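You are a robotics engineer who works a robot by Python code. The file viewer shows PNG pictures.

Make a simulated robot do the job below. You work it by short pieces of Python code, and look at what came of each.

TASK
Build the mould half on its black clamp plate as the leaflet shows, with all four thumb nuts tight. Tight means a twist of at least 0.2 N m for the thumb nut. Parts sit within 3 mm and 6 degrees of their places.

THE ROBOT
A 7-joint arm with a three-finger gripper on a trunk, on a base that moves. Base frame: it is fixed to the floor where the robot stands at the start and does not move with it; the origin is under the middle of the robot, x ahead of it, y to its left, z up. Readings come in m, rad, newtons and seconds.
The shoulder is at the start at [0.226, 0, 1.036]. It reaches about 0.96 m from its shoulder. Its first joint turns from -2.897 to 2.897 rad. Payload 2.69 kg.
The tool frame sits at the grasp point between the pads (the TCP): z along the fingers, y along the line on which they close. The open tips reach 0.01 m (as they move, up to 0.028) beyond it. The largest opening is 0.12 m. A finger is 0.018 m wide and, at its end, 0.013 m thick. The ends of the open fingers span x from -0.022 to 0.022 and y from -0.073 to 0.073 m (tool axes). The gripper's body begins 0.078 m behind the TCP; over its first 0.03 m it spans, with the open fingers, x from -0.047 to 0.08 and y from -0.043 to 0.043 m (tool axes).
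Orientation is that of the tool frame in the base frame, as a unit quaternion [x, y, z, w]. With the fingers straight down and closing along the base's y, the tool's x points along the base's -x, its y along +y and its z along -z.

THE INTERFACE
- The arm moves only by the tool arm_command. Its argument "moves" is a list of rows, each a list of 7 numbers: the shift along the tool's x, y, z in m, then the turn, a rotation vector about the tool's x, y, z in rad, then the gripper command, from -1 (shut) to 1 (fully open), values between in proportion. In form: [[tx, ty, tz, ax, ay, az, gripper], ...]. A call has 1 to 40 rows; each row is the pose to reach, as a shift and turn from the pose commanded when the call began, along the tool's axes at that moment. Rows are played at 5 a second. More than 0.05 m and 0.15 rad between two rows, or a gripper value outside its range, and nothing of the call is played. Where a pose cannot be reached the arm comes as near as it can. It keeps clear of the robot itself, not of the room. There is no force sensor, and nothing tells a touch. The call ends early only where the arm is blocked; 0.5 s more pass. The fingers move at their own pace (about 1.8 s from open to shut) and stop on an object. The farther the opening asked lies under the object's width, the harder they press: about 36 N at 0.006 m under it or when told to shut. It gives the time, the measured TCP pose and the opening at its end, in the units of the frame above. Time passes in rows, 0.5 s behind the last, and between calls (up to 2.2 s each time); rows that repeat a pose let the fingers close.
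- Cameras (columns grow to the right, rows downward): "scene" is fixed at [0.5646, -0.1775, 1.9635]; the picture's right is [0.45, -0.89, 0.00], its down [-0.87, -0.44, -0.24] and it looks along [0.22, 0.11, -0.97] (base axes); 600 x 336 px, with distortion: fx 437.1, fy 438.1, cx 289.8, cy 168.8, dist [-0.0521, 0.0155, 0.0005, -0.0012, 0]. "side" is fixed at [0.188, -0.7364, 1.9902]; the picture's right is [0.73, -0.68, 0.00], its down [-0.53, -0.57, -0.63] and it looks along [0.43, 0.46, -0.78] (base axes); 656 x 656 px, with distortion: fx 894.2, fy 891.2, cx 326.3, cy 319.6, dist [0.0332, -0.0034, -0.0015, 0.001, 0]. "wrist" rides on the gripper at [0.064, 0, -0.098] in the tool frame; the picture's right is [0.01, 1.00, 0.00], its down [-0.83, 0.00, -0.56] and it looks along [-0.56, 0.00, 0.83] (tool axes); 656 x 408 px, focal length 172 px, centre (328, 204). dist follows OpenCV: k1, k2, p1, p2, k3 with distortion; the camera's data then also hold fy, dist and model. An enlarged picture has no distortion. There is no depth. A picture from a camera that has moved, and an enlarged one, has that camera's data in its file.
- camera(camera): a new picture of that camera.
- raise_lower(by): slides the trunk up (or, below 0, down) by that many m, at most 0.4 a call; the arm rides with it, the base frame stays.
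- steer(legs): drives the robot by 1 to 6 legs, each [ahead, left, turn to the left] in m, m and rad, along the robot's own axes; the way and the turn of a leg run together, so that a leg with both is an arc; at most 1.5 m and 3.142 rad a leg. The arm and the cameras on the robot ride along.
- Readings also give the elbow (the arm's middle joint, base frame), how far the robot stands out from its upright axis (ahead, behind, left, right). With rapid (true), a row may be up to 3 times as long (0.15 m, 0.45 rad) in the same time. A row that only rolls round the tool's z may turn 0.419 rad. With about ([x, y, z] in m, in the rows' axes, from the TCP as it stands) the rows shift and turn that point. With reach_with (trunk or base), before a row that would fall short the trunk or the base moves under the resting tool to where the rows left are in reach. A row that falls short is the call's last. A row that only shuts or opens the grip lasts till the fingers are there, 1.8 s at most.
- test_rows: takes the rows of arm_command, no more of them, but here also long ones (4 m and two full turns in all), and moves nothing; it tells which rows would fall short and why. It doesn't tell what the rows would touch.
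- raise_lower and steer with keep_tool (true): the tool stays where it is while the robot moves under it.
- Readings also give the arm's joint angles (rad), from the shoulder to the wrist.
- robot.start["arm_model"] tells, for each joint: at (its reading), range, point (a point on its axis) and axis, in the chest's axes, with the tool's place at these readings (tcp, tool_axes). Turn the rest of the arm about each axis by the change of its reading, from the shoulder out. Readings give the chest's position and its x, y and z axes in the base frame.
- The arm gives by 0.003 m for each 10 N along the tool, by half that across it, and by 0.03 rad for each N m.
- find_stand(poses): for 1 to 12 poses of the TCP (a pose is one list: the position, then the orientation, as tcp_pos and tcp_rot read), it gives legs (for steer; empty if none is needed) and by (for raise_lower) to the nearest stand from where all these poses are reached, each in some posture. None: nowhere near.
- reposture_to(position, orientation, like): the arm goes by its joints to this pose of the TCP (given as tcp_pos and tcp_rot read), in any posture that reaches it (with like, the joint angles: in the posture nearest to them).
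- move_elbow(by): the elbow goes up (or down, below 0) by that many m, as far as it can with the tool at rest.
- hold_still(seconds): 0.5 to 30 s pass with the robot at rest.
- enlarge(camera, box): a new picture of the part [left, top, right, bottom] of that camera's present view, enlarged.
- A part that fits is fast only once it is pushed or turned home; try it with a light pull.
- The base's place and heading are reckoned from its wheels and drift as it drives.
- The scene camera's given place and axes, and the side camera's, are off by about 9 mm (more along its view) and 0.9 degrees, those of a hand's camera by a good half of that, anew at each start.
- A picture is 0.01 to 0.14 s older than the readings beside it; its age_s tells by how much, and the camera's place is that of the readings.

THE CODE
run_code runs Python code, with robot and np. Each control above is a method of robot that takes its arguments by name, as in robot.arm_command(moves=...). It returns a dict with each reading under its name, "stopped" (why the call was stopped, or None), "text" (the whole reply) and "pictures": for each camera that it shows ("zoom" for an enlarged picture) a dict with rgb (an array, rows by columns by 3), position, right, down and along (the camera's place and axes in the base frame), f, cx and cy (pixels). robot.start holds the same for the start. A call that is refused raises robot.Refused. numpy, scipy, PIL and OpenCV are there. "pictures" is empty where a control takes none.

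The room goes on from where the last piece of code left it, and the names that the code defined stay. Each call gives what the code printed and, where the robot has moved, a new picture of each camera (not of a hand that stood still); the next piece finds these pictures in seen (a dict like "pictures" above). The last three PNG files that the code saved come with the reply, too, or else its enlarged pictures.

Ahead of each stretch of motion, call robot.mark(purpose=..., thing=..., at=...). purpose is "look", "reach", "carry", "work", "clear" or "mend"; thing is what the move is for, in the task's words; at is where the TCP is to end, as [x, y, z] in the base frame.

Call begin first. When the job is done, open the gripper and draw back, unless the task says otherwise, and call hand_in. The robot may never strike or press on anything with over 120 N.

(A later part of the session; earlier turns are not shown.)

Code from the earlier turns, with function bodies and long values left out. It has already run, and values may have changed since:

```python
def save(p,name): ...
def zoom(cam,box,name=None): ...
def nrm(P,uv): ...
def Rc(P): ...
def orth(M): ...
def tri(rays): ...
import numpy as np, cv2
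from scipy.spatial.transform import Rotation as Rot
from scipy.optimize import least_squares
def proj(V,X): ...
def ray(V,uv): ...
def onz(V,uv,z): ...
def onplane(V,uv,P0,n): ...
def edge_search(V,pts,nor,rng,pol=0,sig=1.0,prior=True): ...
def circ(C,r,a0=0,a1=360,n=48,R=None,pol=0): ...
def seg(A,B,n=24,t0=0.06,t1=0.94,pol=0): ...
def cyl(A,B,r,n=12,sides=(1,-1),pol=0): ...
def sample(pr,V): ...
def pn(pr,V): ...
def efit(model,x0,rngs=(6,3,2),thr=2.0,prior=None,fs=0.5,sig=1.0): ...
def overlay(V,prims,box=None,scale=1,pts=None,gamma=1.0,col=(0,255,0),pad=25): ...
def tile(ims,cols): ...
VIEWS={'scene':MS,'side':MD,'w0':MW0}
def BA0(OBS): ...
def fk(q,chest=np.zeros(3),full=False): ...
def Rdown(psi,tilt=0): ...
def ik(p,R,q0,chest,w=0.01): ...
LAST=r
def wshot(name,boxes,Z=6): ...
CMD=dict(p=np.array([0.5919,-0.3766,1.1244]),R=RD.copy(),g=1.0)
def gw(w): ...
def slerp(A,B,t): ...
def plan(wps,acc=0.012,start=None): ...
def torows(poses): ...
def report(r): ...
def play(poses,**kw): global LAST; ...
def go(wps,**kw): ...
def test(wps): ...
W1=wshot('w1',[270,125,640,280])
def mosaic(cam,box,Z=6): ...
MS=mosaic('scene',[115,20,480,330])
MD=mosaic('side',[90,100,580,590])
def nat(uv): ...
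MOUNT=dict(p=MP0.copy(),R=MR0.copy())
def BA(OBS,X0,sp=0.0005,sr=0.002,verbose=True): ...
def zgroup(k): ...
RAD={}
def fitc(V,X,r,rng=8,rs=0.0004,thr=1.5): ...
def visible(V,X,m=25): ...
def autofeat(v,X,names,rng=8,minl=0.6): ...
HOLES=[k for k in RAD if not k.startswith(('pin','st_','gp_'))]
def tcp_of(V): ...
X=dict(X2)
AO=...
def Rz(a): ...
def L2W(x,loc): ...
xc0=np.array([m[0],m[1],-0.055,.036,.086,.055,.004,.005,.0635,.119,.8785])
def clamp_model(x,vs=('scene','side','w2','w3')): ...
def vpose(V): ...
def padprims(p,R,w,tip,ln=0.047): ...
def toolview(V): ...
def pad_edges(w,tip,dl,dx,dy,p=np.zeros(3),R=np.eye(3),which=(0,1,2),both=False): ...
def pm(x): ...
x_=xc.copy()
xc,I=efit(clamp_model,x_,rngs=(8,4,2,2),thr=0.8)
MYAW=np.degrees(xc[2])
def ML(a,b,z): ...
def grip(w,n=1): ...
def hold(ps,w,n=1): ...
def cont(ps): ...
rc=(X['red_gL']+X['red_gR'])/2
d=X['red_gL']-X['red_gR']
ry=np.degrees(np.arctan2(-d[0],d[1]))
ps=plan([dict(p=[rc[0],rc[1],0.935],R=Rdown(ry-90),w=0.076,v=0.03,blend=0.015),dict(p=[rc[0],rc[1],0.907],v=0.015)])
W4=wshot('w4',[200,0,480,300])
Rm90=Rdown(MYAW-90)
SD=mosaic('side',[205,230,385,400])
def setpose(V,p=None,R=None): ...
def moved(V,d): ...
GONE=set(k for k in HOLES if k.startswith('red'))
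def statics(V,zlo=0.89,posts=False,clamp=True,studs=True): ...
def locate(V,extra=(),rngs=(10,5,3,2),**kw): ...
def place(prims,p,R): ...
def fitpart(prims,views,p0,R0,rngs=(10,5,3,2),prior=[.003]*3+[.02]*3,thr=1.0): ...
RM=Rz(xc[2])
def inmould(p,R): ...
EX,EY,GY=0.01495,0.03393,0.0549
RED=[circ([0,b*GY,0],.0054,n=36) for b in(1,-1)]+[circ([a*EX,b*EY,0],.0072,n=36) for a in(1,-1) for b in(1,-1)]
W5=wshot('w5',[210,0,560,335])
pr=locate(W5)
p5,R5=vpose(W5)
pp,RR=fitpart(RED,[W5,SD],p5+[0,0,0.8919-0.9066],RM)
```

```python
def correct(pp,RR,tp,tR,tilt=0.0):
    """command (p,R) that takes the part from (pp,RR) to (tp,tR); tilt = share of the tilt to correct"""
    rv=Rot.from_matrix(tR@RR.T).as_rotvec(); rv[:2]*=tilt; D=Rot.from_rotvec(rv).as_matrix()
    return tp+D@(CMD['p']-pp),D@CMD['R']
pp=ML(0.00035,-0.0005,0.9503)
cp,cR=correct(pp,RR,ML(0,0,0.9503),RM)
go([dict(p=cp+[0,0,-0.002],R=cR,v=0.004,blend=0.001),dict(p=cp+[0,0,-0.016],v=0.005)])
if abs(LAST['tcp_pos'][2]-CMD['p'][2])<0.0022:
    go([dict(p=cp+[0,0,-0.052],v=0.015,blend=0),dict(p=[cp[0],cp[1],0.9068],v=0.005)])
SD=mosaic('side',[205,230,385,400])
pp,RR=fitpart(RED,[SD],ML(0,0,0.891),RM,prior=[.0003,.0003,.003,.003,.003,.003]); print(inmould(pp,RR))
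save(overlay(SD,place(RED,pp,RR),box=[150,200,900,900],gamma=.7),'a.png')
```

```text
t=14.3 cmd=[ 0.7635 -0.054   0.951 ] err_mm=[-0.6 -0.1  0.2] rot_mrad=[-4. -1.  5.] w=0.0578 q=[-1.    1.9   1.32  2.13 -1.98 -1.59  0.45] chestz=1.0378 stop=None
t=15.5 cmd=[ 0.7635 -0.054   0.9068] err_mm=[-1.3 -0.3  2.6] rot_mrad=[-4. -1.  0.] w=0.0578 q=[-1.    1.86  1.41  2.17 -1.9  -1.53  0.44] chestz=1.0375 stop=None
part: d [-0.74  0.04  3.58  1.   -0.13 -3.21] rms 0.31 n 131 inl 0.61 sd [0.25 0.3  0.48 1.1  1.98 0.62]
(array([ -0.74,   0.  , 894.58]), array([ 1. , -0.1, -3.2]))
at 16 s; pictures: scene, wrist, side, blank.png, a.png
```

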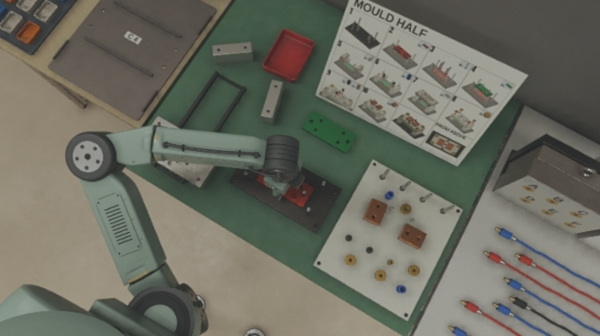

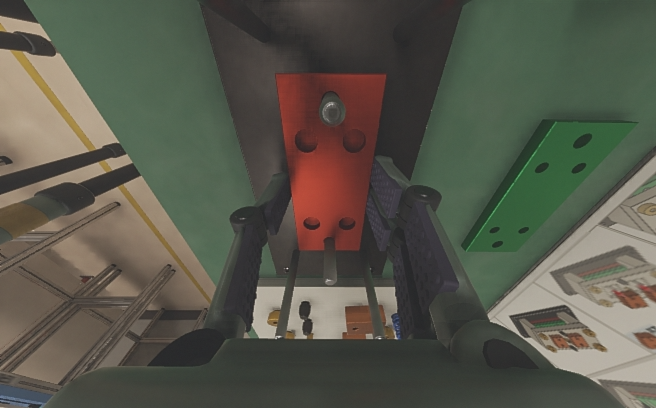

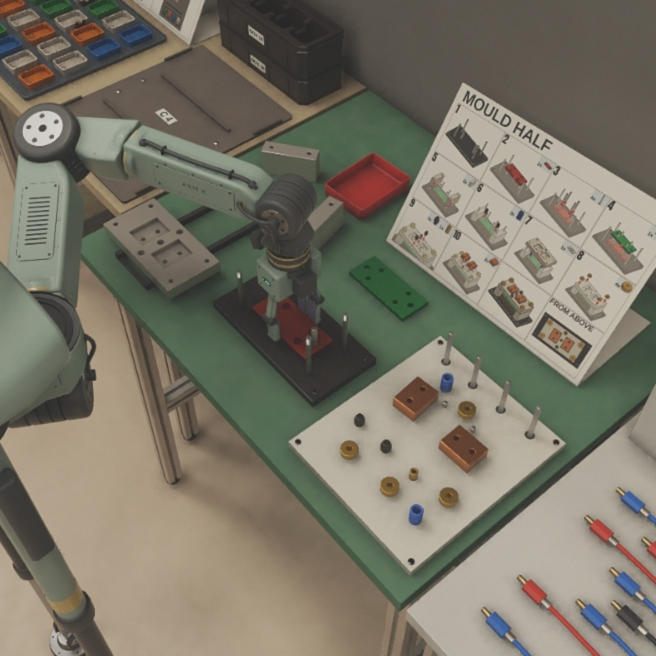

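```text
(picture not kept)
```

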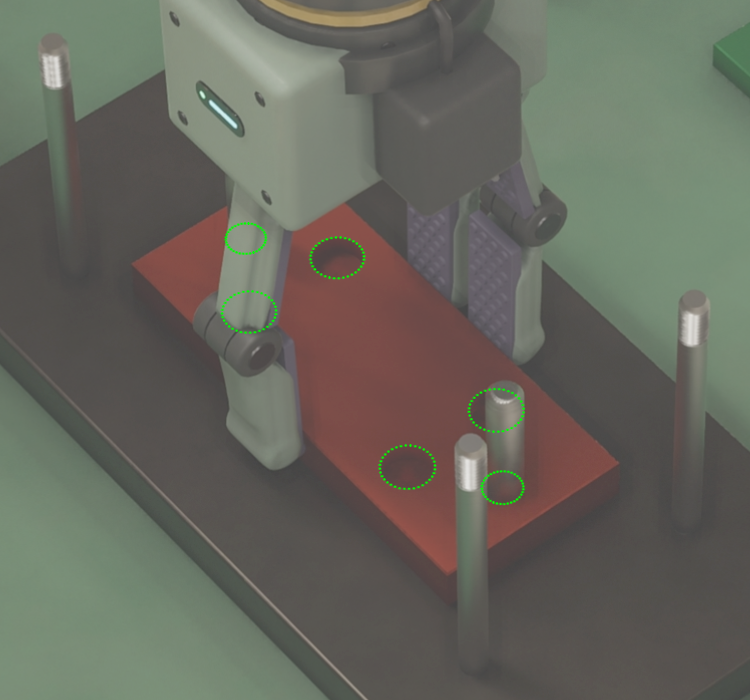

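```python
W6=wshot('w6',[200,0,560,335])
pr=locate(W6,studs=True,zlo=0.885)
pp,RR=fitpart(RED,[W6,SD],ML(0,0,0.894),RM); print(inmould(pp,RR))
# thickness from the first side mosaic
Rr=Rz(np.radians(ry))
def rm(x):
    hw,hl,t=x; out=[]
    out+=place([seg([-hw,hl,0],[-hw,-hl,0]),seg([-hw,-hl,0],[hw,-hl,0]),seg([hw,hl,0],[hw,-hl,0]),seg([-hw,hl,-t],[-hw,-hl,-t]),seg([-hw,-hl,-t],[hw,-hl,-t])],rc,Rr)
    return [(MD,p) for p in out]
x,I=efit(rm,[.029,.068,.014],rngs=(8,4,2)); print(x,I['inl'])
save(tile([overlay(MD,[p for _,p in rm(x)],scale=1.2,gamma=.7),overlay(SD,[],box=[330,480,700,830],scale=1.6,gamma=.45)],2),'a.png')
```

```text
locate: vs reading [ 1.2  0.2  0.4 -0.9 -0.   1.2] vs cmd [-0.3  0.4  3. ] [-5.  -1.9  2.6] rms 0.34 n 277 inl 0.58 sd [0.01 0.01 0.02 0.14 0.11 0.07]
part: d [-0.31  0.51 -0.08  1.5  -0.34 -2.88] rms 0.35 n 309 inl 0.72 sd [0.01 0.01 0.02 0.55 1.25 0.22]
(array([ -0.34,   0.49, 893.92]), array([ 1.5, -0.3, -2.9]))
[0.0292 0.0683 0.0129] 0.7583333333333333
at 16 s; pictures: blank.png, a.png
```

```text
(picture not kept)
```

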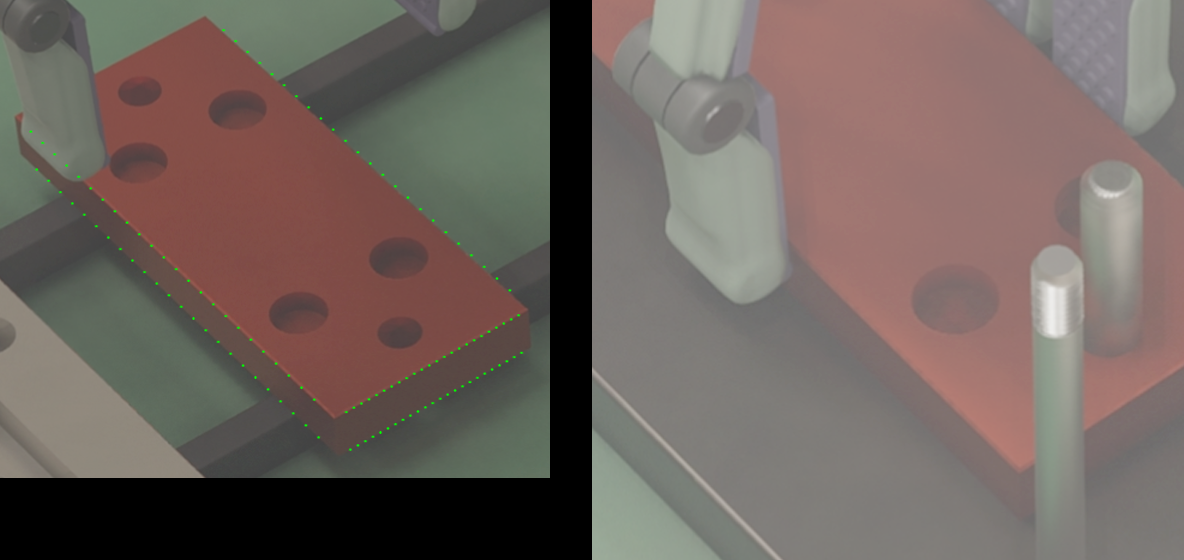

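```python
ZT=0.8659; ZC=0.8799; ZTR=0.8779
REDP=(pp,RR)
PIN={}
for i in (1,2,3,4):
    c=X['ph%d'%i]
    def m(x): return [(VIEWS[v],cyl([x[0],x[1],.888],[x[2],x[3],.946],x[4],n=20)) for v in('scene','side','w1','w2')]
    x,I=efit(m,[c[0],c[1],c[0],c[1],.004],rngs=(4,2,2),thr=1); PIN[i]=x; print(i,x,(x[:2]-c[:2])*1000,I['inl'],I['rms'])
c=X['ph2']
prs=[circ([c[0],c[1],ZTR],.0076,n=16),circ([c[0],c[1],.874],.0066,n=16),circ([c[0],c[1],.950],.003,n=12)]
ims=[overlay(V,prs[1:2],scale=s,pad=14,gamma=.7) for V,s in((MD,4),(MS,5.5))]+[overlay(V,prs[2:],scale=s,pad=14,gamma=.7) for V,s in((MD,5),(W1,5))]
cb=pp+RR@[EX,EY,0]
ims+=[overlay(W6,[circ(cb-[0,0,d],.0072,n=24) for d in (0,.004)],scale=1.5,pad=14,gamma=.7)]
cb=pp+RR@[EX,-EY,0]
ims+=[overlay(W6,[circ(cb-[0,0,d],.0072,n=24) for d in (0,.004)],scale=2,pad=14,gamma=.7)]
save(tile(ims,3),'a.png')
```

```text
1 [ 0.8971 -0.2648  0.8971 -0.2648  0.004 ] [-0.0956 -0.0039] 0.9875 0.24633528399747134
2 [ 0.894  -0.3226  0.8939 -0.3226  0.004 ] [-0.0058 -0.0021] 0.95 0.21981022488126245
3 [ 0.8908 -0.3804  0.8907 -0.3804  0.004 ] [ 0.0063 -0.0253] 0.975 0.22550213902700572
4 [ 0.8876 -0.4382  0.8876 -0.4382  0.004 ] [-0.0216  0.003 ] 0.95 0.21208124270116654
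at 16 s; pictures: a.png
```

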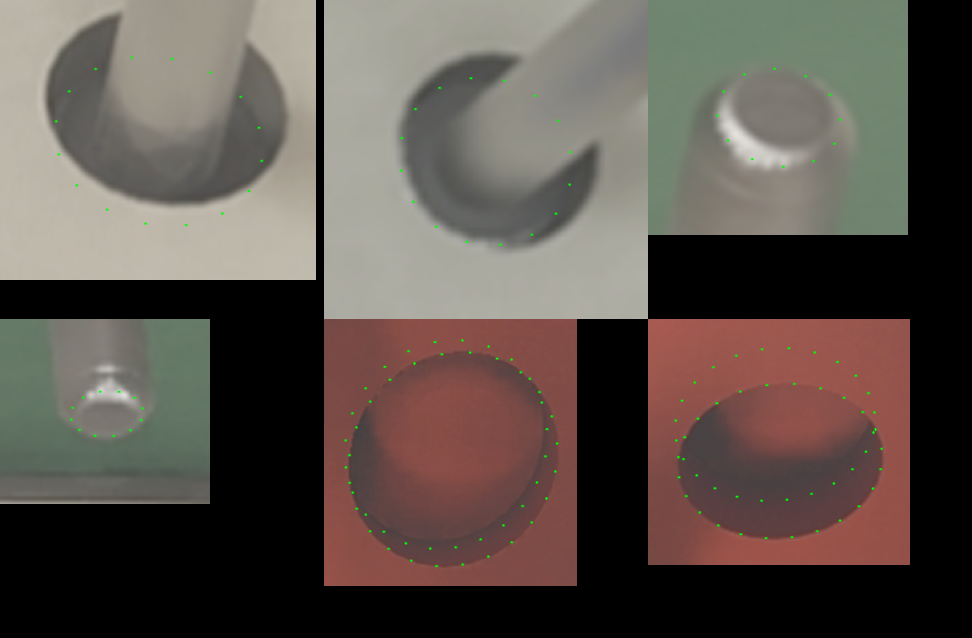

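```python
robot.mark(purpose='clear',thing='red plate',at=[CMD['p'][0],CMD['p'][1],1.01])
p=CMD['p'].copy()
ps=[(p+[0,0,0.0025],CMD['R'],gw(0.048)),(p+[0,0,0.0025],CMD['R'],gw(0.074)),(p+[0,0,0.0025],CMD['R'],gw(0.074))]
R0=Rdown(MYAW)
PINOFF=np.array([0.0072,0.0004,0])
def pinpose(i,z): return np.array([PIN[i][2],PIN[i][3],z])-R0@PINOFF
robot.mark(purpose='reach',thing='ejector pin 1',at=[*pinpose(1,0.956)])
ps+=plan([dict(p=[p[0],p[1],1.03],v=0.04,blend=0.035),dict(p=pinpose(1,1.03),R=R0,w=0.03,blend=0.04),dict(p=pinpose(1,0.956),v=0.02)],start=cont(ps))
play(ps)
W7=wshot('w7',[190,40,470,290])
pr=locate(W7,studs=False,clamp=False)
p7,R7=vpose(W7); print('pin in tool',R7.T@(np.array([PIN[1][2],PIN[1][3],0.94])-p7)*1000)
save(overlay(W7,pr+padprims(p7+R7@[.001,.0004,0],R7,0.03,0.027,0.04),box=[0,0,1680,1500],scale=0.5,gamma=.8),'a.png')
```

```text
t=21.2 cmd=[ 0.9042 -0.2656  0.956 ] err_mm=[-1.2  1.7 -0.6] rot_mrad=[-2.  0.  3.] w=0.0298 q=[-0.24  1.92  1.6   1.36 -1.92 -1.62 -1.08] chestz=1.0367 stop=None
locate: vs reading [ 0.3 -0.3  0.   1.3  1.5  0.7] vs cmd [-0.8  1.3 -0.3] [0.6 3.4 4. ] rms 0.38 n 136 inl 0.81 sd [0.13 0.04 0.04 0.39 1.71 0.2 ]
pin in tool [ 6.2403 -0.837  15.7608]
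at 21 s; pictures: scene, wrist, side, blank.png, a.png
```

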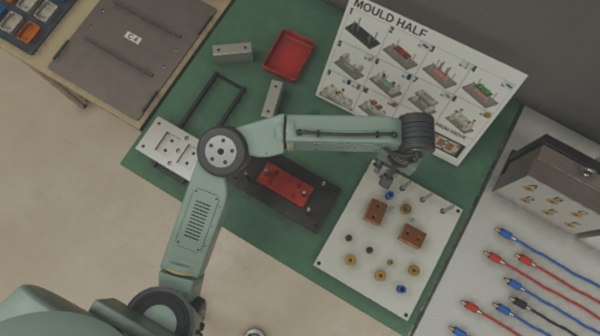

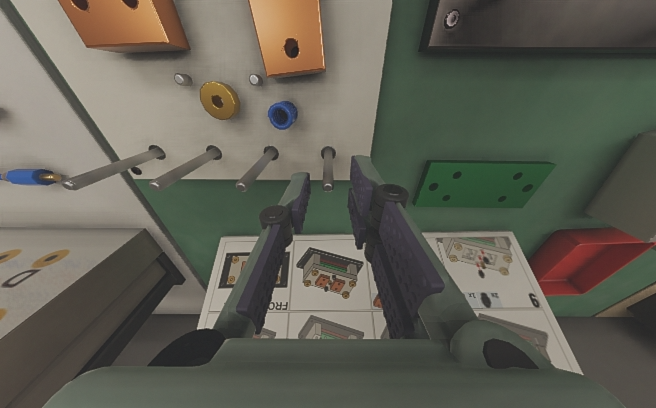

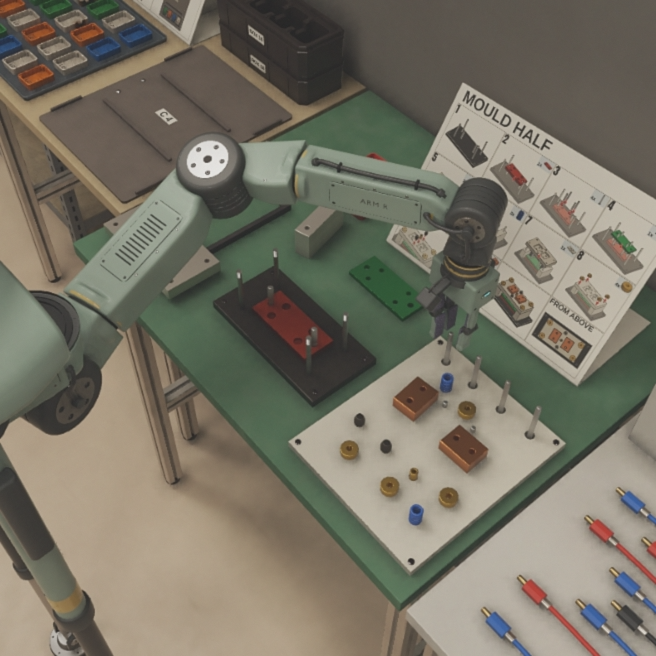

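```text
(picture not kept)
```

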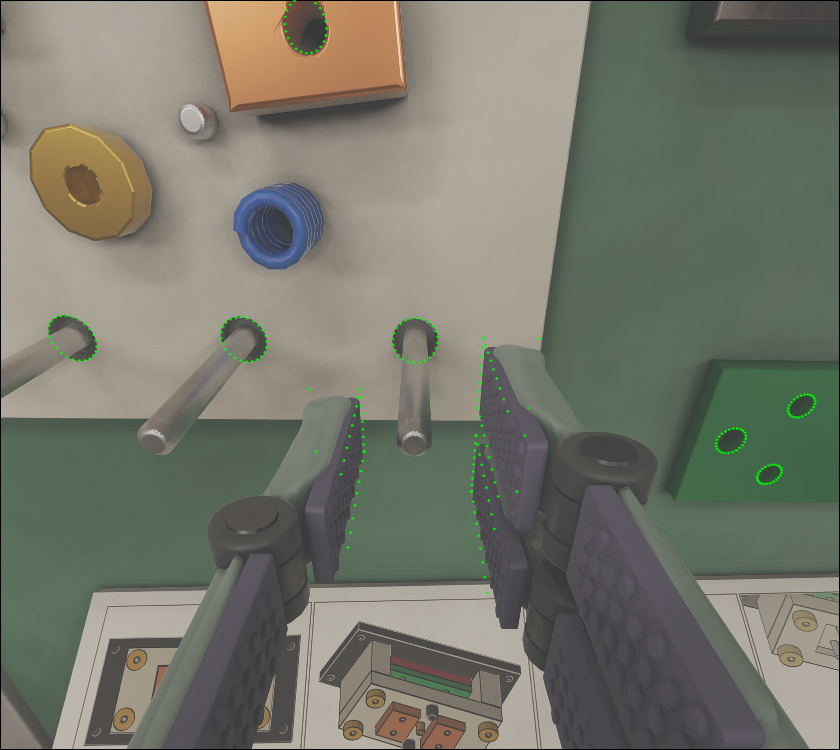

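```python
for v in ('w5','w6','w7'): AO+=autofeat(v,X,[k for k in HOLES if k not in GONE and not k.startswith('pk_')],rng=4,minl=0.75)[0]
setpose(W4); pr=locate(W4,studs=False,clamp=False); AO+=autofeat('w4',X,[k for k in HOLES if k not in GONE],rng=4,minl=0.75)[0]
def rebundle():
    OB=[o[:4] for o in AO if o[1] in HOLES and not (o[0]=='w1' and o[1].startswith('pk_'))]
    Xn=BA(OB,X,sp=0.0004,sr=0.0018)
    print('shift',np.mean([Xn[k]-X[k] for k in Xn],0)*1000,MOUNT['p']); return Xn
import copy
KEEP=({v:(V['p'].copy(),V['R'].copy()) for v,V in VIEWS.items()},dict(MOUNT))
Xn=rebundle()
T=toolview(W7)
x,I=efit(lambda x:[(T,p) for p in pad_edges(0.03,x[0],0.0003,x[1],x[2],both=True)],[0.025,0,0],rngs=(12,6,3,2),thr=1); print(x*1000,I['inl'])
save(overlay(T,pad_edges(0.03,x[0],0.0003,x[1],x[2],both=True),scale=1.3,gamma=.7,pad=40),'a.png')
```

```text
locate: vs reading [-0.5 -0.7 -0.1 -0.4 -0.2 -3.8] vs cmd [-2.2 -0.4  0.2] [-6.4  0.1 -1.5] rms 0.25 n 32 inl 0.67 sd [0.16 0.14 0.26 1.96 1.79 1.64]
rms 0.25 med 0.12 [('scene', 'ph1', [-1.2, 1.0]), ('scene', 'spB_h2', [0.3, -1.1]), ('w6', 'nut2', [1.0, 0.2]), ('side', 'spA_h2', [-0.9, -0.7]), ('scene', 'spA_h1', [0.2, -0.9]), ('scene', 'ph2', [-0.8, 0.5])]
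scene [  2.9   0.5  -3.7   4.8 -10.6  -6.9] | side [  0.   -0.9 -11.    2.6   5.3  -5.1] | w1 [ 0.2  0.4  0.2 -0.1 -1.3  0.6] | w2 [-0.2 -0.2  0.   0.7  0.8  1.1] | w3 [ 0.2 -0.2  0.2 -0.3 -0.7  0.9] | w4 [-0.  -0.2 -0.2  0.3 -0.  -0.2] | w5 [-0.1  0.1 -0.1  0.1  1.9 -0.5] | w6 [-0.   0.4 -0.2 -0.4 -0.5 -2.2] | w7 [-0.2 -0.2  0.2  0.  -0.6  0.6] | mount [-2.8  0.5  2.4 -7.1 -5.8  0.9] | 
mount sd [0.5 0.4 3.3 0.9 1.1 1.2] z sd 3.3
{'cav': 0.8993, 'grn': 0.8732, 'ins': 0.9001, 'nut': 0.8921, 'pk': 0.8893, 'red': 0.8913, 'sp': 0.9191, 'tr': 0.8772}
shift [-0.1011  0.5376 -0.5882] [ 0.0624 -0.0001 -0.0948]
[19.8669  0.9942 -0.0506] 0.3717948717948718
at 21 s; pictures: a.png
```

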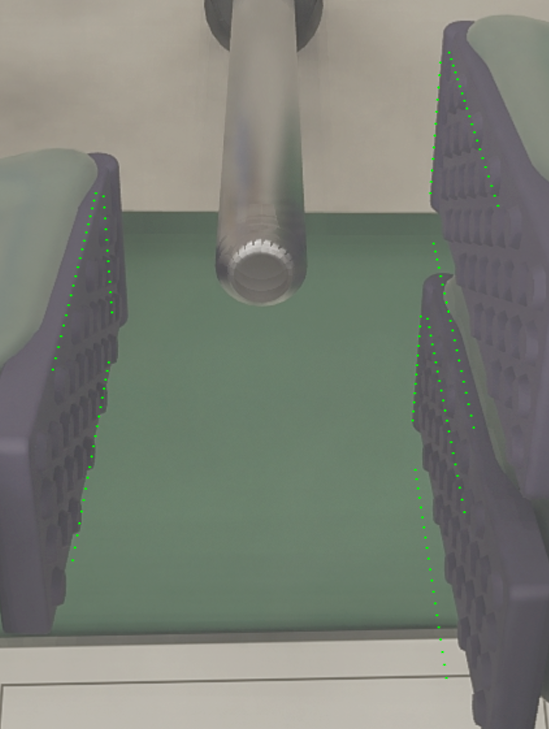

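```python
for v,(p_,R_) in KEEP[0].items(): VIEWS[v]['p']=p_; VIEWS[v]['R']=R_
al=np.vstack([pn(p,T)[0] for p in pad_edges(0.03,x[0],0.0003,x[1],x[2],both=True)]); org=np.round(al.min(0)-40)
MOUNT.update(KEEP[1]); T=toolview(W7)
cs={'f1n':(446,22),'thn':(116,153),'f2n':(426,274),'f1f':(431,203),'thf':(127,325),'f2f':(414,428)}
for tip in (0.023,0.025,0.027,0.029):
    print(tip,{k:(onz(T,np.array(uv)/1.3+org,tip)[:2]*1000).round(1).tolist() for k,uv in cs.items()})
SD=mosaic('side',[400,265,510,375]); p7,R7=vpose(W7)
save(tile([overlay(SD,padprims(p7+R7@[.001,.0004,0],R7,0.03,0.025,0.04),scale=2,gamma=.7,pad=40)],1),'a.png')
```

```text
0.023 {'f1n': [22.2, 15.6], 'thn': [9.5, -14.7], 'f2n': [-3.5, 15.6], 'f1f': [4.4, 15.5], 'thf': [-9.5, -14.7], 'f2f': [-22.4, 15.6]}
0.025 {'f1n': [21.5, 15.8], 'thn': [8.6, -14.9], 'f2n': [-4.6, 15.8], 'f1f': [3.4, 15.8], 'thf': [-10.7, -14.9], 'f2f': [-23.8, 15.9]}
0.027 {'f1n': [20.8, 16.1], 'thn': [7.7, -15.2], 'f2n': [-5.7, 16.1], 'f1f': [2.4, 16.0], 'thf': [-11.9, -15.2], 'f2f': [-25.2, 16.1]}
0.029 {'f1n': [20.1, 16.4], 'thn': [6.8, -15.4], 'f2n': [-6.8, 16.4], 'f1f': [1.4, 16.3], 'thf': [-13.1, -15.4], 'f2f': [-26.7, 16.4]}
at 21 s; pictures: blank.png, a.png
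```

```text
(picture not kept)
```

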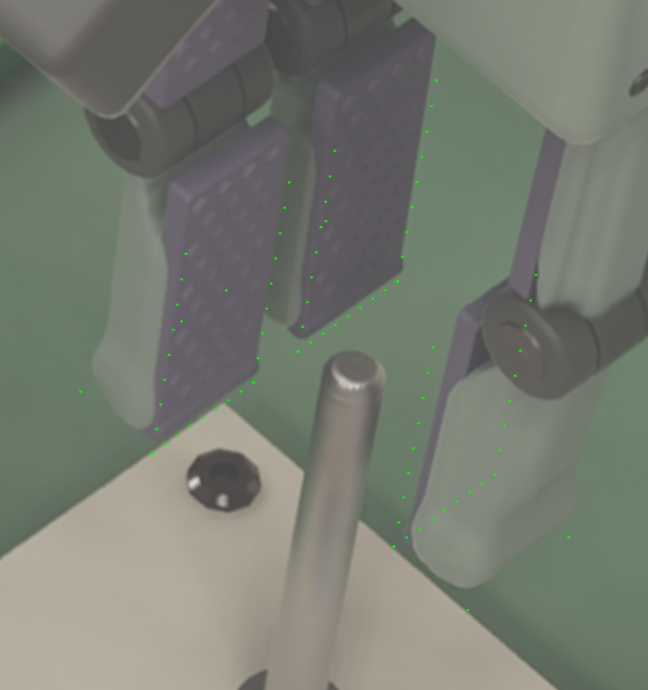

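```python
def tipz(w): return 0.0235-0.068+np.sqrt(0.068**2-(w/2-0.013)**2)
PINOFF=np.array([0.0065,0.00045,0])
p=CMD['p']+[0.0002,-0.0013,-0.004]
ps=plan([dict(p=p,w=0.018,v=0.003)]); ps=hold(ps,0.0,2)
play(ps)
robot.mark(purpose='carry',thing='ejector pin 1',at=[*ML(-EX,EY,0.97)])
if LAST['width']>0.003: go([dict(p=p+[0,0,0.03],v=0.012)])
W8=wshot('w8',[273,110,383,240]); SD=mosaic('side',[400,255,510,375])
save(tile([W8['rgb'][:720],SD['rgb']],2),'a.png')
```

```text
t=22.8 cmd=[ 0.9044 -0.2669  0.952 ] err_mm=[-1.5  1.   1. ] rot_mrad=[0. 2. 3.] w=0.0078 q=[-0.23  1.92  1.6   1.36 -1.92 -1.62 -1.08] chestz=1.0367 stop=None
t=24.1 cmd=[ 0.9044 -0.2669  0.982 ] err_mm=[-0.1 -0.3  1.1] rot_mrad=[0. 2. 3.] w=0.0078 q=[-0.22  1.95  1.56  1.32 -1.94 -1.67 -1.06] chestz=1.0367 stop=None
at 24 s; pictures: scene, wrist, side, blank.png, a.png
```

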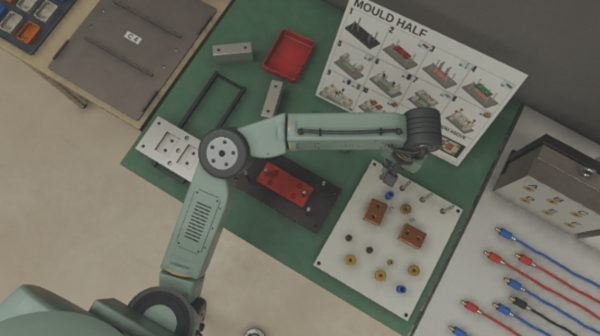

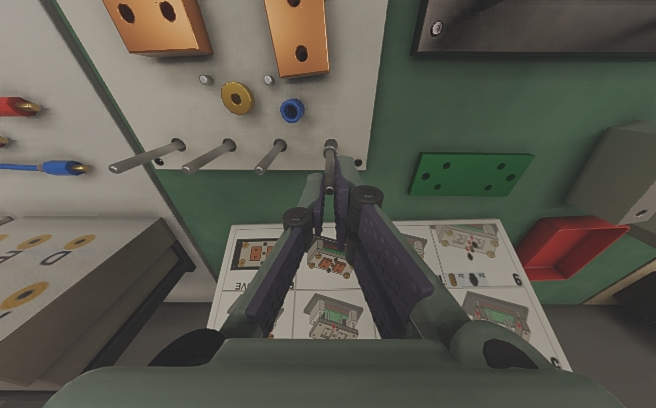

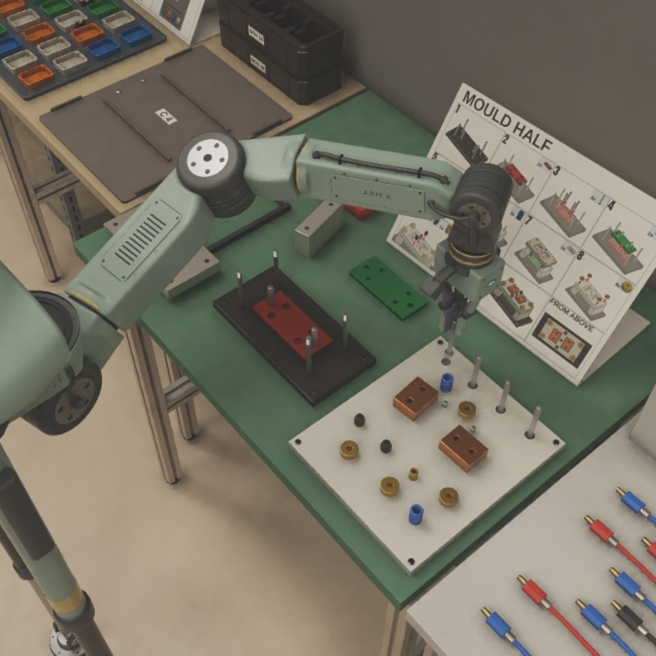

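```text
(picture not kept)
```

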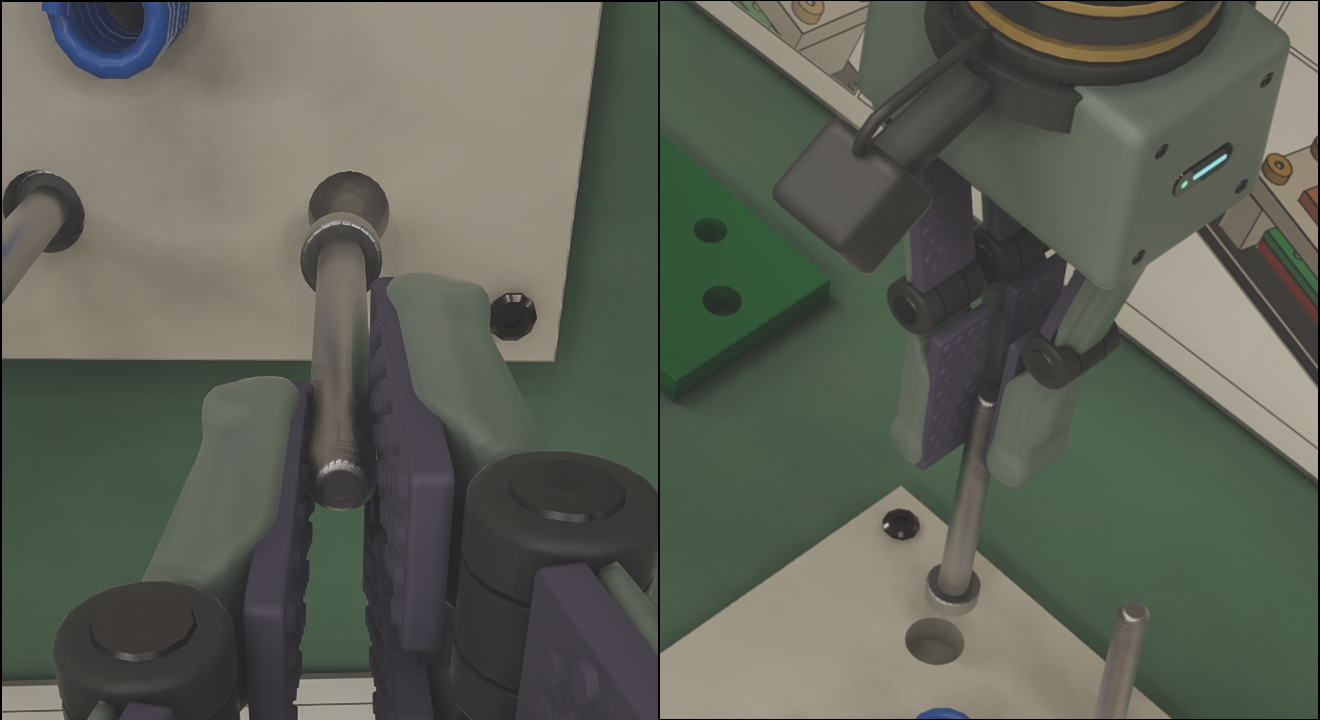

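```python
W8=wshot('w8',[160,20,500,240]); locate(W8,studs=False,clamp=False); p8,R8=vpose(W8)
def pinprims(V,rh=0.0068,th=0.005,L=0.081):
    "origin at the head's underside"
    a=np.degrees(np.arctan2(*(V['p']-PINC)[1::-1]))
    return [cyl([0,0,0.012],[0,0,0.052],.004,n=24),circ([0,0,0.0003],rh,a-70,a+70,n=24),cyl([0,0,0.001],[0,0,th-.001],rh,n=4)]
PINC=np.array([PIN[1][0],PIN[1][1],0.8995])
def m(x): return [(V,q) for V in (W8,SD) for q in place(pinprims(V,x[5]),x[:3],Rot.from_rotvec([x[3],x[4],0]).as_matrix())]
x,I=efit(m,[*PINC,0,0,.0068],rngs=(10,5,3,2)); print(x,I['inl'],I['rms'],'in tool',R8.T@(x[:3]-p8))
RH=x[5]; PINT=R8.T@(x[:3]-p8)
save(tile([overlay(V,[q for U,q in m(x) if U is V]+[circ(x[:3]+[0,0,.005],x[5],n=12),circ(x[:3]+[0,0,.082],.003,n=8)],scale=2,pad=30) for V in (W8,SD)],2),'a.png')
```

```text
locate: vs reading [ 0.1 -0.4 -0.6  1.2  2.  -0.1] vs cmd [-0.4 -0.6  0.2] [1.3 5.4 2.8] rms 0.34 n 186 inl 0.86 sd [0.17 0.05 0.04 0.36 1.62 0.13]
[ 0.8967 -0.2674  0.9058 -0.0848  0.1382  0.0077] 0.4625 0.3835611098101918 in tool [ 0.007  -0.0004  0.0765]
at 24 s; pictures: blank.png, a.png
```

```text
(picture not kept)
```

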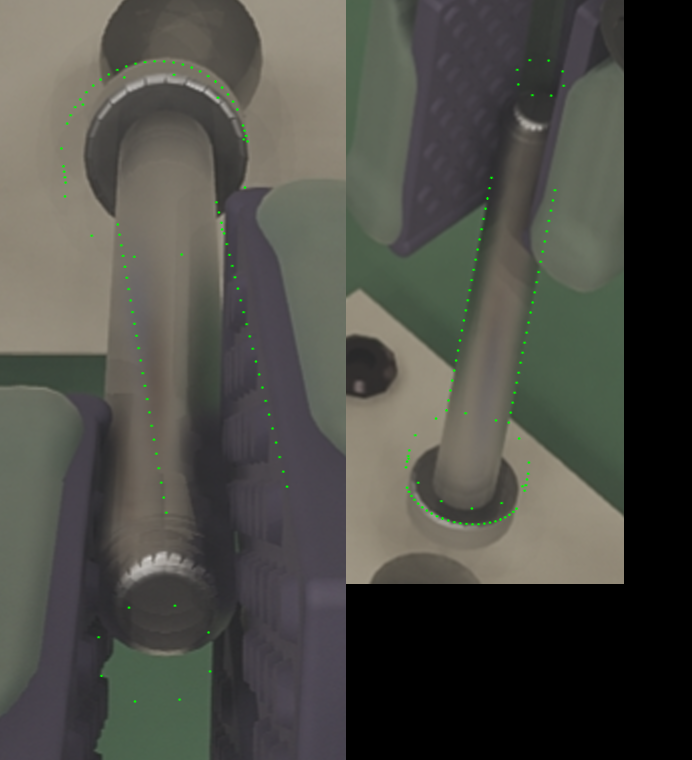

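```python
def pinprims(V,c,rh=0.0068):
    "origin at the head's top face"
    a=np.degrees(np.arctan2(*(V['p']-c)[1::-1]))
    return [cyl([0,0,0.010],[0,0,0.045],.004,n=20),circ([0,0,-0.0003],rh,a-135,a+135,n=40)]
c=np.array([PIN[1][0]+.0005,PIN[1][1],0.9045])
def m(x): return [(V,q) for V in (W8,SD) for q in place(pinprims(V,c,x[5]),x[:3],Rot.from_rotvec([x[3],x[4],0]).as_matrix())]
x,I=efit(m,[*c,0,0,.0068],rngs=(7,4,2,2),prior=[.001,.001,.001,.003,.003,.0002]); print(x,I['inl'],I['rms'],'in tool',R8.T@(x[:3]-p8))
RH=x[5]; PINT=R8.T@(x[:3]-p8)
save(tile([overlay(V,[q for U,q in m(x) if U is V]+[circ(x[:3]+[0,0,-.0052],x[5],n=16),circ(x[:3]+[0,0,.076],.0027,n=8)],scale=2,pad=30) for V in (W8,SD)],2),'a.png')
```

```text
[ 0.8988 -0.2665  0.9032 -0.0466  0.0028  0.0066] 0.55625 0.4648812270498065 in tool [0.0049 0.0006 0.079 ]
at 24 s; pictures: a.png
```

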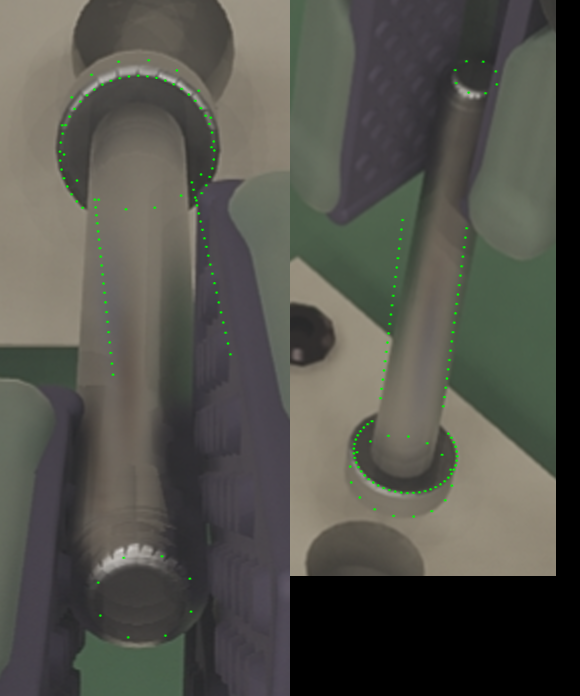

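```python
def efit(model,x0,rngs=(6,3,2),thr=2.0,prior=None,fs=0.5,sig=1.0):
    x=np.array(x0,float); x00=x.copy()
    for rng in rngs:
        ms=[]
        for V,pr in model(x):
            a,n,pol=pn(pr,V); e,s=edge_search(V,a,n,rng,pol,sig); ms.append((e,s>thr))
        def raw(x): return np.concatenate([(((a-e)*n).sum(1))[ok] for (V,pr),(e,ok) in zip(model(x),ms) for a,n,_ in [pn(pr,V)]])
        c=max(fs,rng/5)
        def res(x):
            r=raw(x); r=np.sign(r)*c*np.sqrt(np.log1p((r/c)**2))
            return np.r_[r,(x-x00)/np.asarray(prior)*1.0] if prior is not None else r
        if len(raw(x))<len(x)+2: return x,dict(rms=99,inl=0,sd=np.ones(len(x)),n=0,ms=ms)
        r=least_squares(res,x,x_scale='jac',method='lm' ,max_nfev=60*len(x))
        x=r.x
    rr=raw(x); inl=np.abs(rr)<max(1.0,2*fs); ntot=sum(len(ok) for e,ok in ms)
    J=r.jac; sd=np.sqrt(np.abs(np.diag(np.linalg.pinv(J.T@J))))*0.5
    return x,dict(rms=float(np.sqrt(np.mean(rr[inl]**2))) if inl.any() else 99,inl=inl.sum()/ntot,sd=sd,n=int(inl.sum()),ms=ms)
def pinprims(V,c,rh=0.0066,rb=0.007,th=0.005,L=0.0765):
    a=np.degrees(np.arctan2(*(V['p']-c)[1::-1]))
    return [cyl([0,0,0.006],[0,0,0.040],.004,n=20),circ([0,0,0],rh,a-135,a+135,n=40),circ([0,0,-th],rb,a-70,a+70,n=20),cyl([0,0,-.001],[0,0,-.004],rb,n=4),circ([0,0,L],.0027,a+90,a+270,n=14)]
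c=np.array([0.8985,-0.2667,0.903])
def m(x): return [(V,q) for V in (W8,SD) for q in place(pinprims(V,c,*x[5:]),x[:3],Rot.from_rotvec([x[3],x[4],0]).as_matrix())]
x,I=efit(m,[*c,0,0,.0066,.007,.005,.0755],rngs=(5,3,2,2),prior=[.001,.001,.001,.003,.003,.0002,.0002,.0005,.001],thr=1); print(x,I['inl'],I['rms'],'in tool',R8.T@(x[:3]-p8))
save(tile([overlay(V,[q for U,q in m(x) if U is V],scale=2,pad=30) for V in (W8,SD)],2),'a.png')
```

```text
[ 0.8982 -0.2664  0.9039  0.005   0.0001  0.0068  0.007   0.0051  0.0748] 0.819672131147541 0.38287619852197413 in tool [0.0055 0.0006 0.0784]
at 24 s; pictures: a.png
```

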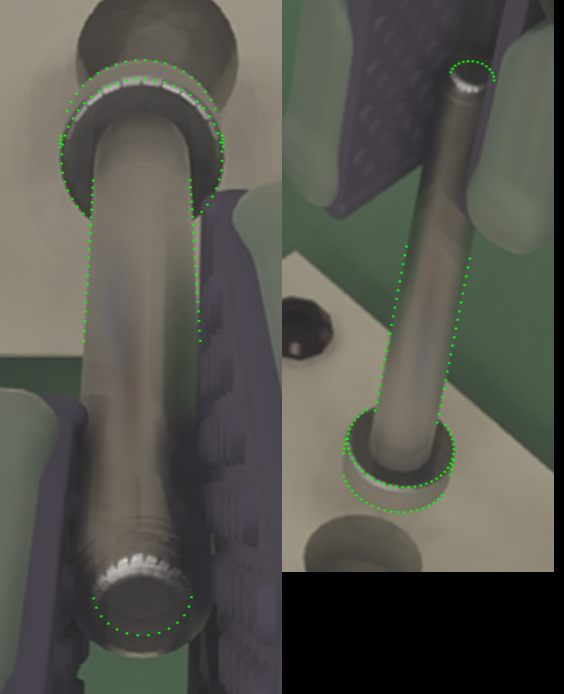

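```python
PDIM=dict(rh=0.0068,rb=0.007,th=0.0051,L=0.0755); PINT=R8.T@(x[:3]-p8)
SD=mosaic('side',[240,270,350,380]); SS=mosaic('scene',[240,150,340,215])
REDP=fitpart(RED,[SD,SS],ML(0,0,0.8939),RM,rngs=(4,2,2),prior=[.001,.001,.0002,.001,.001,.01]); print(inmould(*REDP))
def seat(a,b): return REDP[0]+REDP[1]@[a*EX,b*EY,0]
def carry_pin(a,b,PINT,hz=0.003):
    tgt=seat(a,b)+[0,0,0.0051+hz]-R0@PINT
    robot.mark(purpose='carry',thing='ejector pin',at=[*(tgt-[0,0,0.0051+hz])])
    p=CMD['p']
    go([dict(p=[p[0],p[1],1.075],v=0.035,blend=0.03),dict(p=[tgt[0],tgt[1],1.075],R=R0,blend=0.012),dict(p=tgt+[0,0,0.015],v=0.03,blend=0),dict(p=tgt,v=0.008)])
carry_pin(-1,1,PINT)
def meas_pin(a,b,name,side_box=(235,240,345,350),show=True,hz=None):
    W=wshot(name,[215,60,440,215]); SD=mosaic('side',list(side_box))
    red=place(RED,*REDP)
    locate(W,extra=red,studs=True,clamp=True,rngs=(8,4,2,2)); p,R=vpose(W)
    c=p+R@PINT
    prs=lambda V:pinprims(V,c,**PDIM)
    pp,RR=fitpart(prs,[W,SD],c,np.eye(3),rngs=(6,3,2,2),prior=[.001,.001,.001,.005,.005,1e-5])
    bot=pp-RR@[0,0,0.0051]; e=bot-seat(a,b)
    print('head bottom - seat (mm)',(e*1000).round(2),'lean',(Rot.from_matrix(RR).as_rotvec()*1000).round(1),'in tool',(R.T@(pp-p)*1000).round(2))
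    if show: save(tile([overlay(V,place(prs(V),pp,RR)+[circ(seat(a,b),.0072,n=30)],scale=s,pad=25,gamma=.7) for V,s in ((W,1.4),(SD,1.8))],2),'a.png')
    return e,pp,RR,R.T@(pp-p)
e,pp,RR,PT=meas_pin(-1,1,'w9')
```

```text
part: d [-0.44  0.41 -0.06  0.22 -0.09 -0.6 ] rms 0.30 n 357 inl 0.83 sd [0.02 0.02 0.04 0.41 0.48 0.39]
(array([ -0.46,   0.38, 893.84]), array([ 0.2, -0.1, -0.6]))
t=27.7 cmd=[ 0.7558 -0.0203  0.9803] err_mm=[-1.9 -0.8 -0.2] rot_mrad=[0. 2. 3.] w=0.0078 q=[-1.08  1.87  1.21  2.12 -2.02 -1.7  -1.07] chestz=1.0347 stop=None
locate: vs reading [ 0.4 -0.6 -0.3  1.   2.2  0.3] vs cmd [-1.3 -0.3  0.3] [0.8 4.5 3. ] rms 0.36 n 224 inl 0.48 sd [0.04 0.05 0.03 0.37 0.47 0.27]
part: d [-0.17 -0.1   0.3   1.74  1.39  0.  ] rms 0.43 n 184 inl 0.75 sd [0.02 0.01 0.05 0.49 0.68 0.  ]
head bottom - seat (mm) [-1.81 -0.36  3.59] lean [1.7 1.4 0. ] in tool [ 5.71  0.54 78.07]
at 28 s; pictures: scene, wrist, side, blank.png, a.png
```

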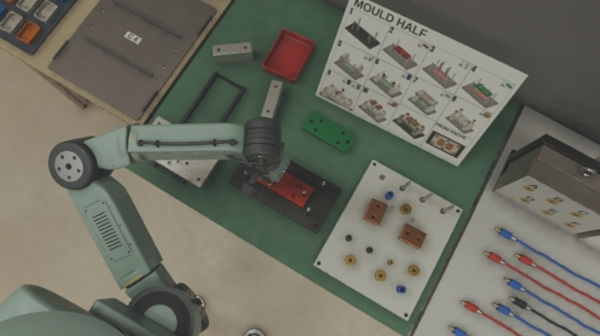

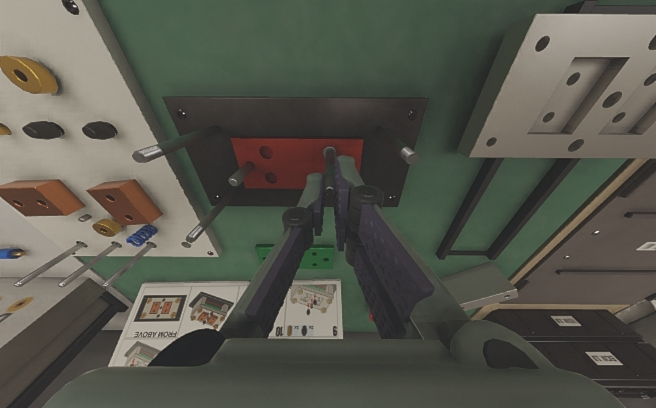

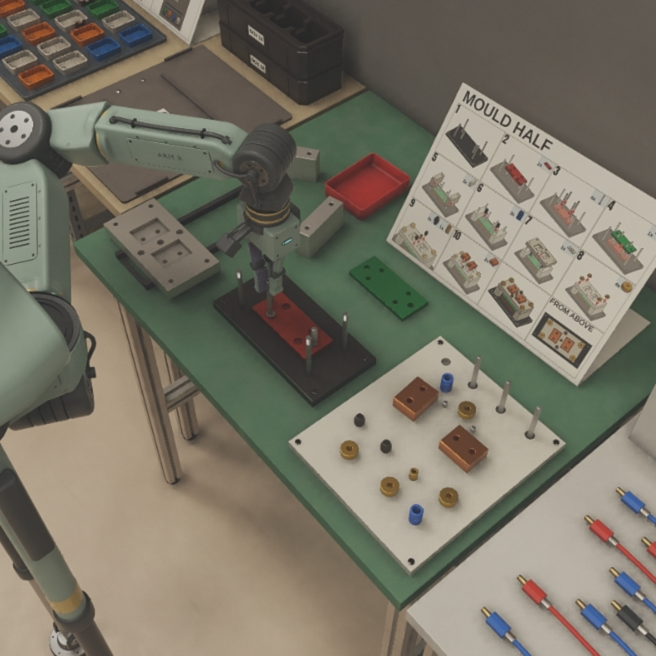

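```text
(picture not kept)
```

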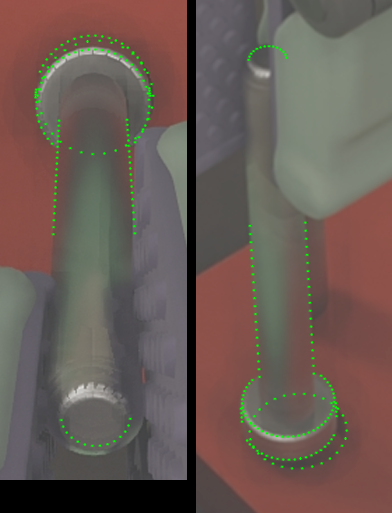

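```python
go([dict(p=CMD['p']-e+[0,0,0.001],v=0.002)])
e,pp,RR,PT=meas_pin(-1,1,'w10')
```

```text
t=28.5 cmd=[ 0.7576 -0.02    0.9777] err_mm=[-0.8 -0.2  0.3] rot_mrad=[0. 2. 3.] w=0.0078 q=[-1.08  1.86  1.22  2.12 -2.01 -1.7  -1.07] chestz=1.0347 stop=None
locate: vs reading [ 0.1 -0.7  0.2  0.6  2.4  0.1] vs cmd [-0.8 -0.5  0. ] [0.6 5.2 3.6] rms 0.32 n 228 inl 0.49 sd [0.03 0.04 0.03 0.35 0.43 0.24]
part: d [-0.46 -0.17 -0.5  -2.07  1.61  0.  ] rms 0.44 n 157 inl 0.64 sd [0.03 0.02 0.05 0.57 0.7  0.  ]
head bottom - seat (mm) [ 0.11 -0.3  -0.04] lean [-2.1  1.6  0. ] in tool [ 5.99  0.45 78.87]
at 28 s; pictures: scene, wrist, side, blank.png, a.png
```

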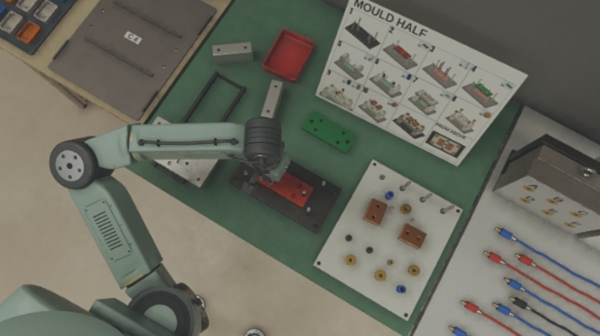

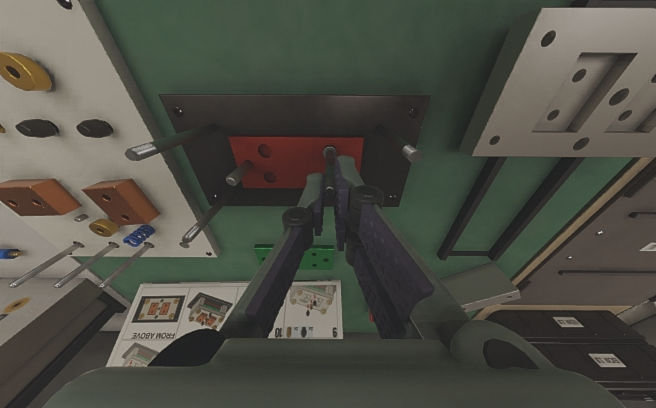

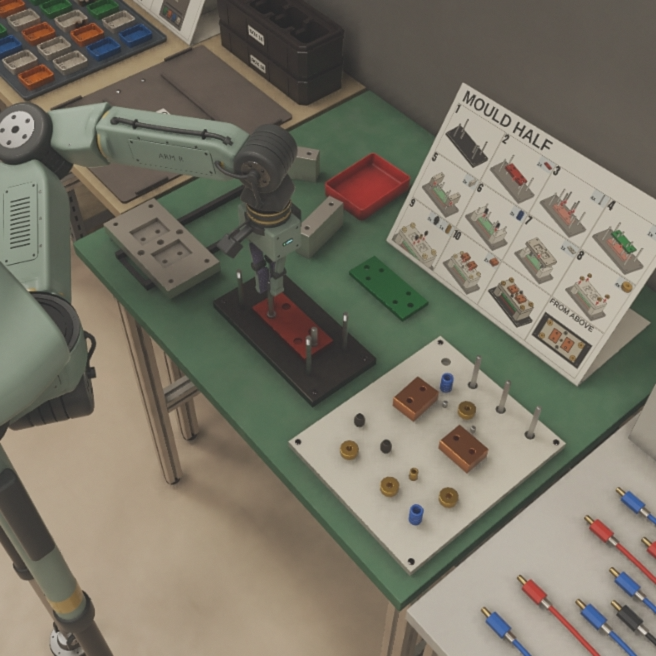

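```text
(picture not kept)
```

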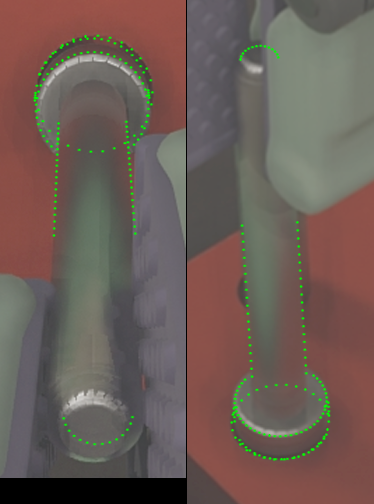

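```python
p=CMD['p']+[-0.0002,0.00025,0]
go([dict(p=p+[0,0,-0.0005],v=0.001,blend=0),dict(p=p+[0,0,-0.0062],v=0.002)])
W=wshot('w11',[215,60,440,215]); SD=mosaic('side',[235,240,345,350]); locate(W,extra=place(RED,*REDP),rngs=(8,4,2,2)); p,R=vpose(W)
print('head top - seat',((p+R@np.array([5.6,.55,78.2])/1000-seat(-1,1))*1000).round(2))
save(tile([overlay(V,[circ(seat(-1,1),.0072,n=12)],scale=s,pad=45,gamma=.7) for V,s in ((W,2),(SD,2.5))],2),'a.png')
```

```text
t=29.5 cmd=[ 0.7574 -0.0197  0.9715] err_mm=[-1.8  0.1  0.2] rot_mrad=[-2.  0.  3.] w=0.0078 q=[-1.08  1.86  1.23  2.13 -2.   -1.7  -1.07] chestz=1.0347 stop=None
locate: vs reading [ 0.2 -1.2 -0.2  1.3  2.1  0.4] vs cmd [-0.8 -0.6  0.7] [0.4 4.7 3.1] rms 0.35 n 229 inl 0.49 sd [0.03 0.04 0.03 0.34 0.43 0.24]
head top - seat [ 0.35 -0.09  0.18]
at 29 s; pictures: scene, wrist, side, blank.png, a.png
```

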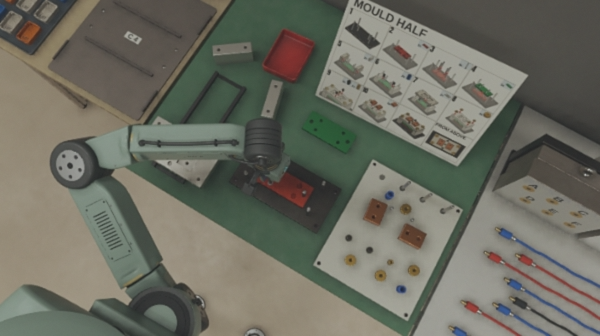

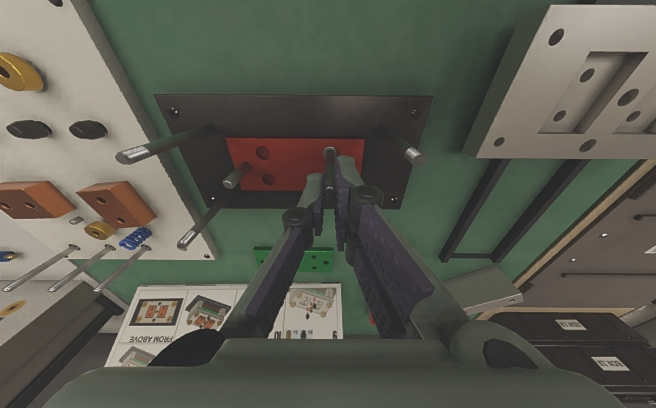

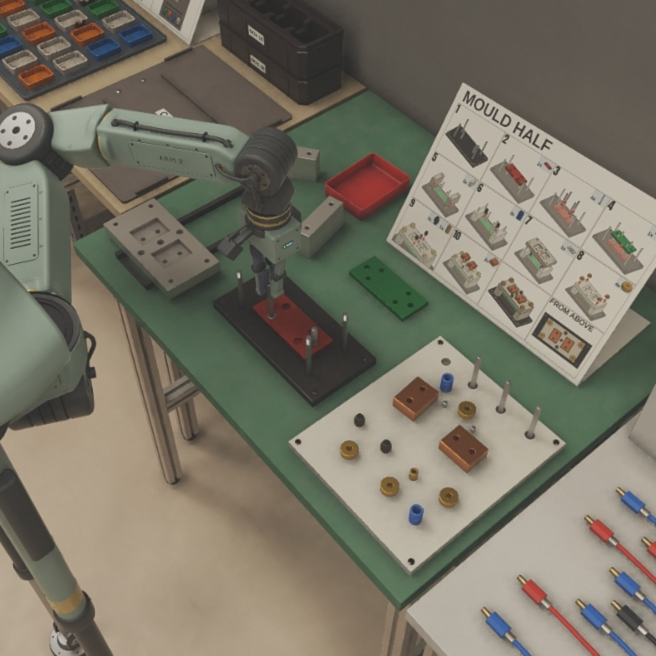

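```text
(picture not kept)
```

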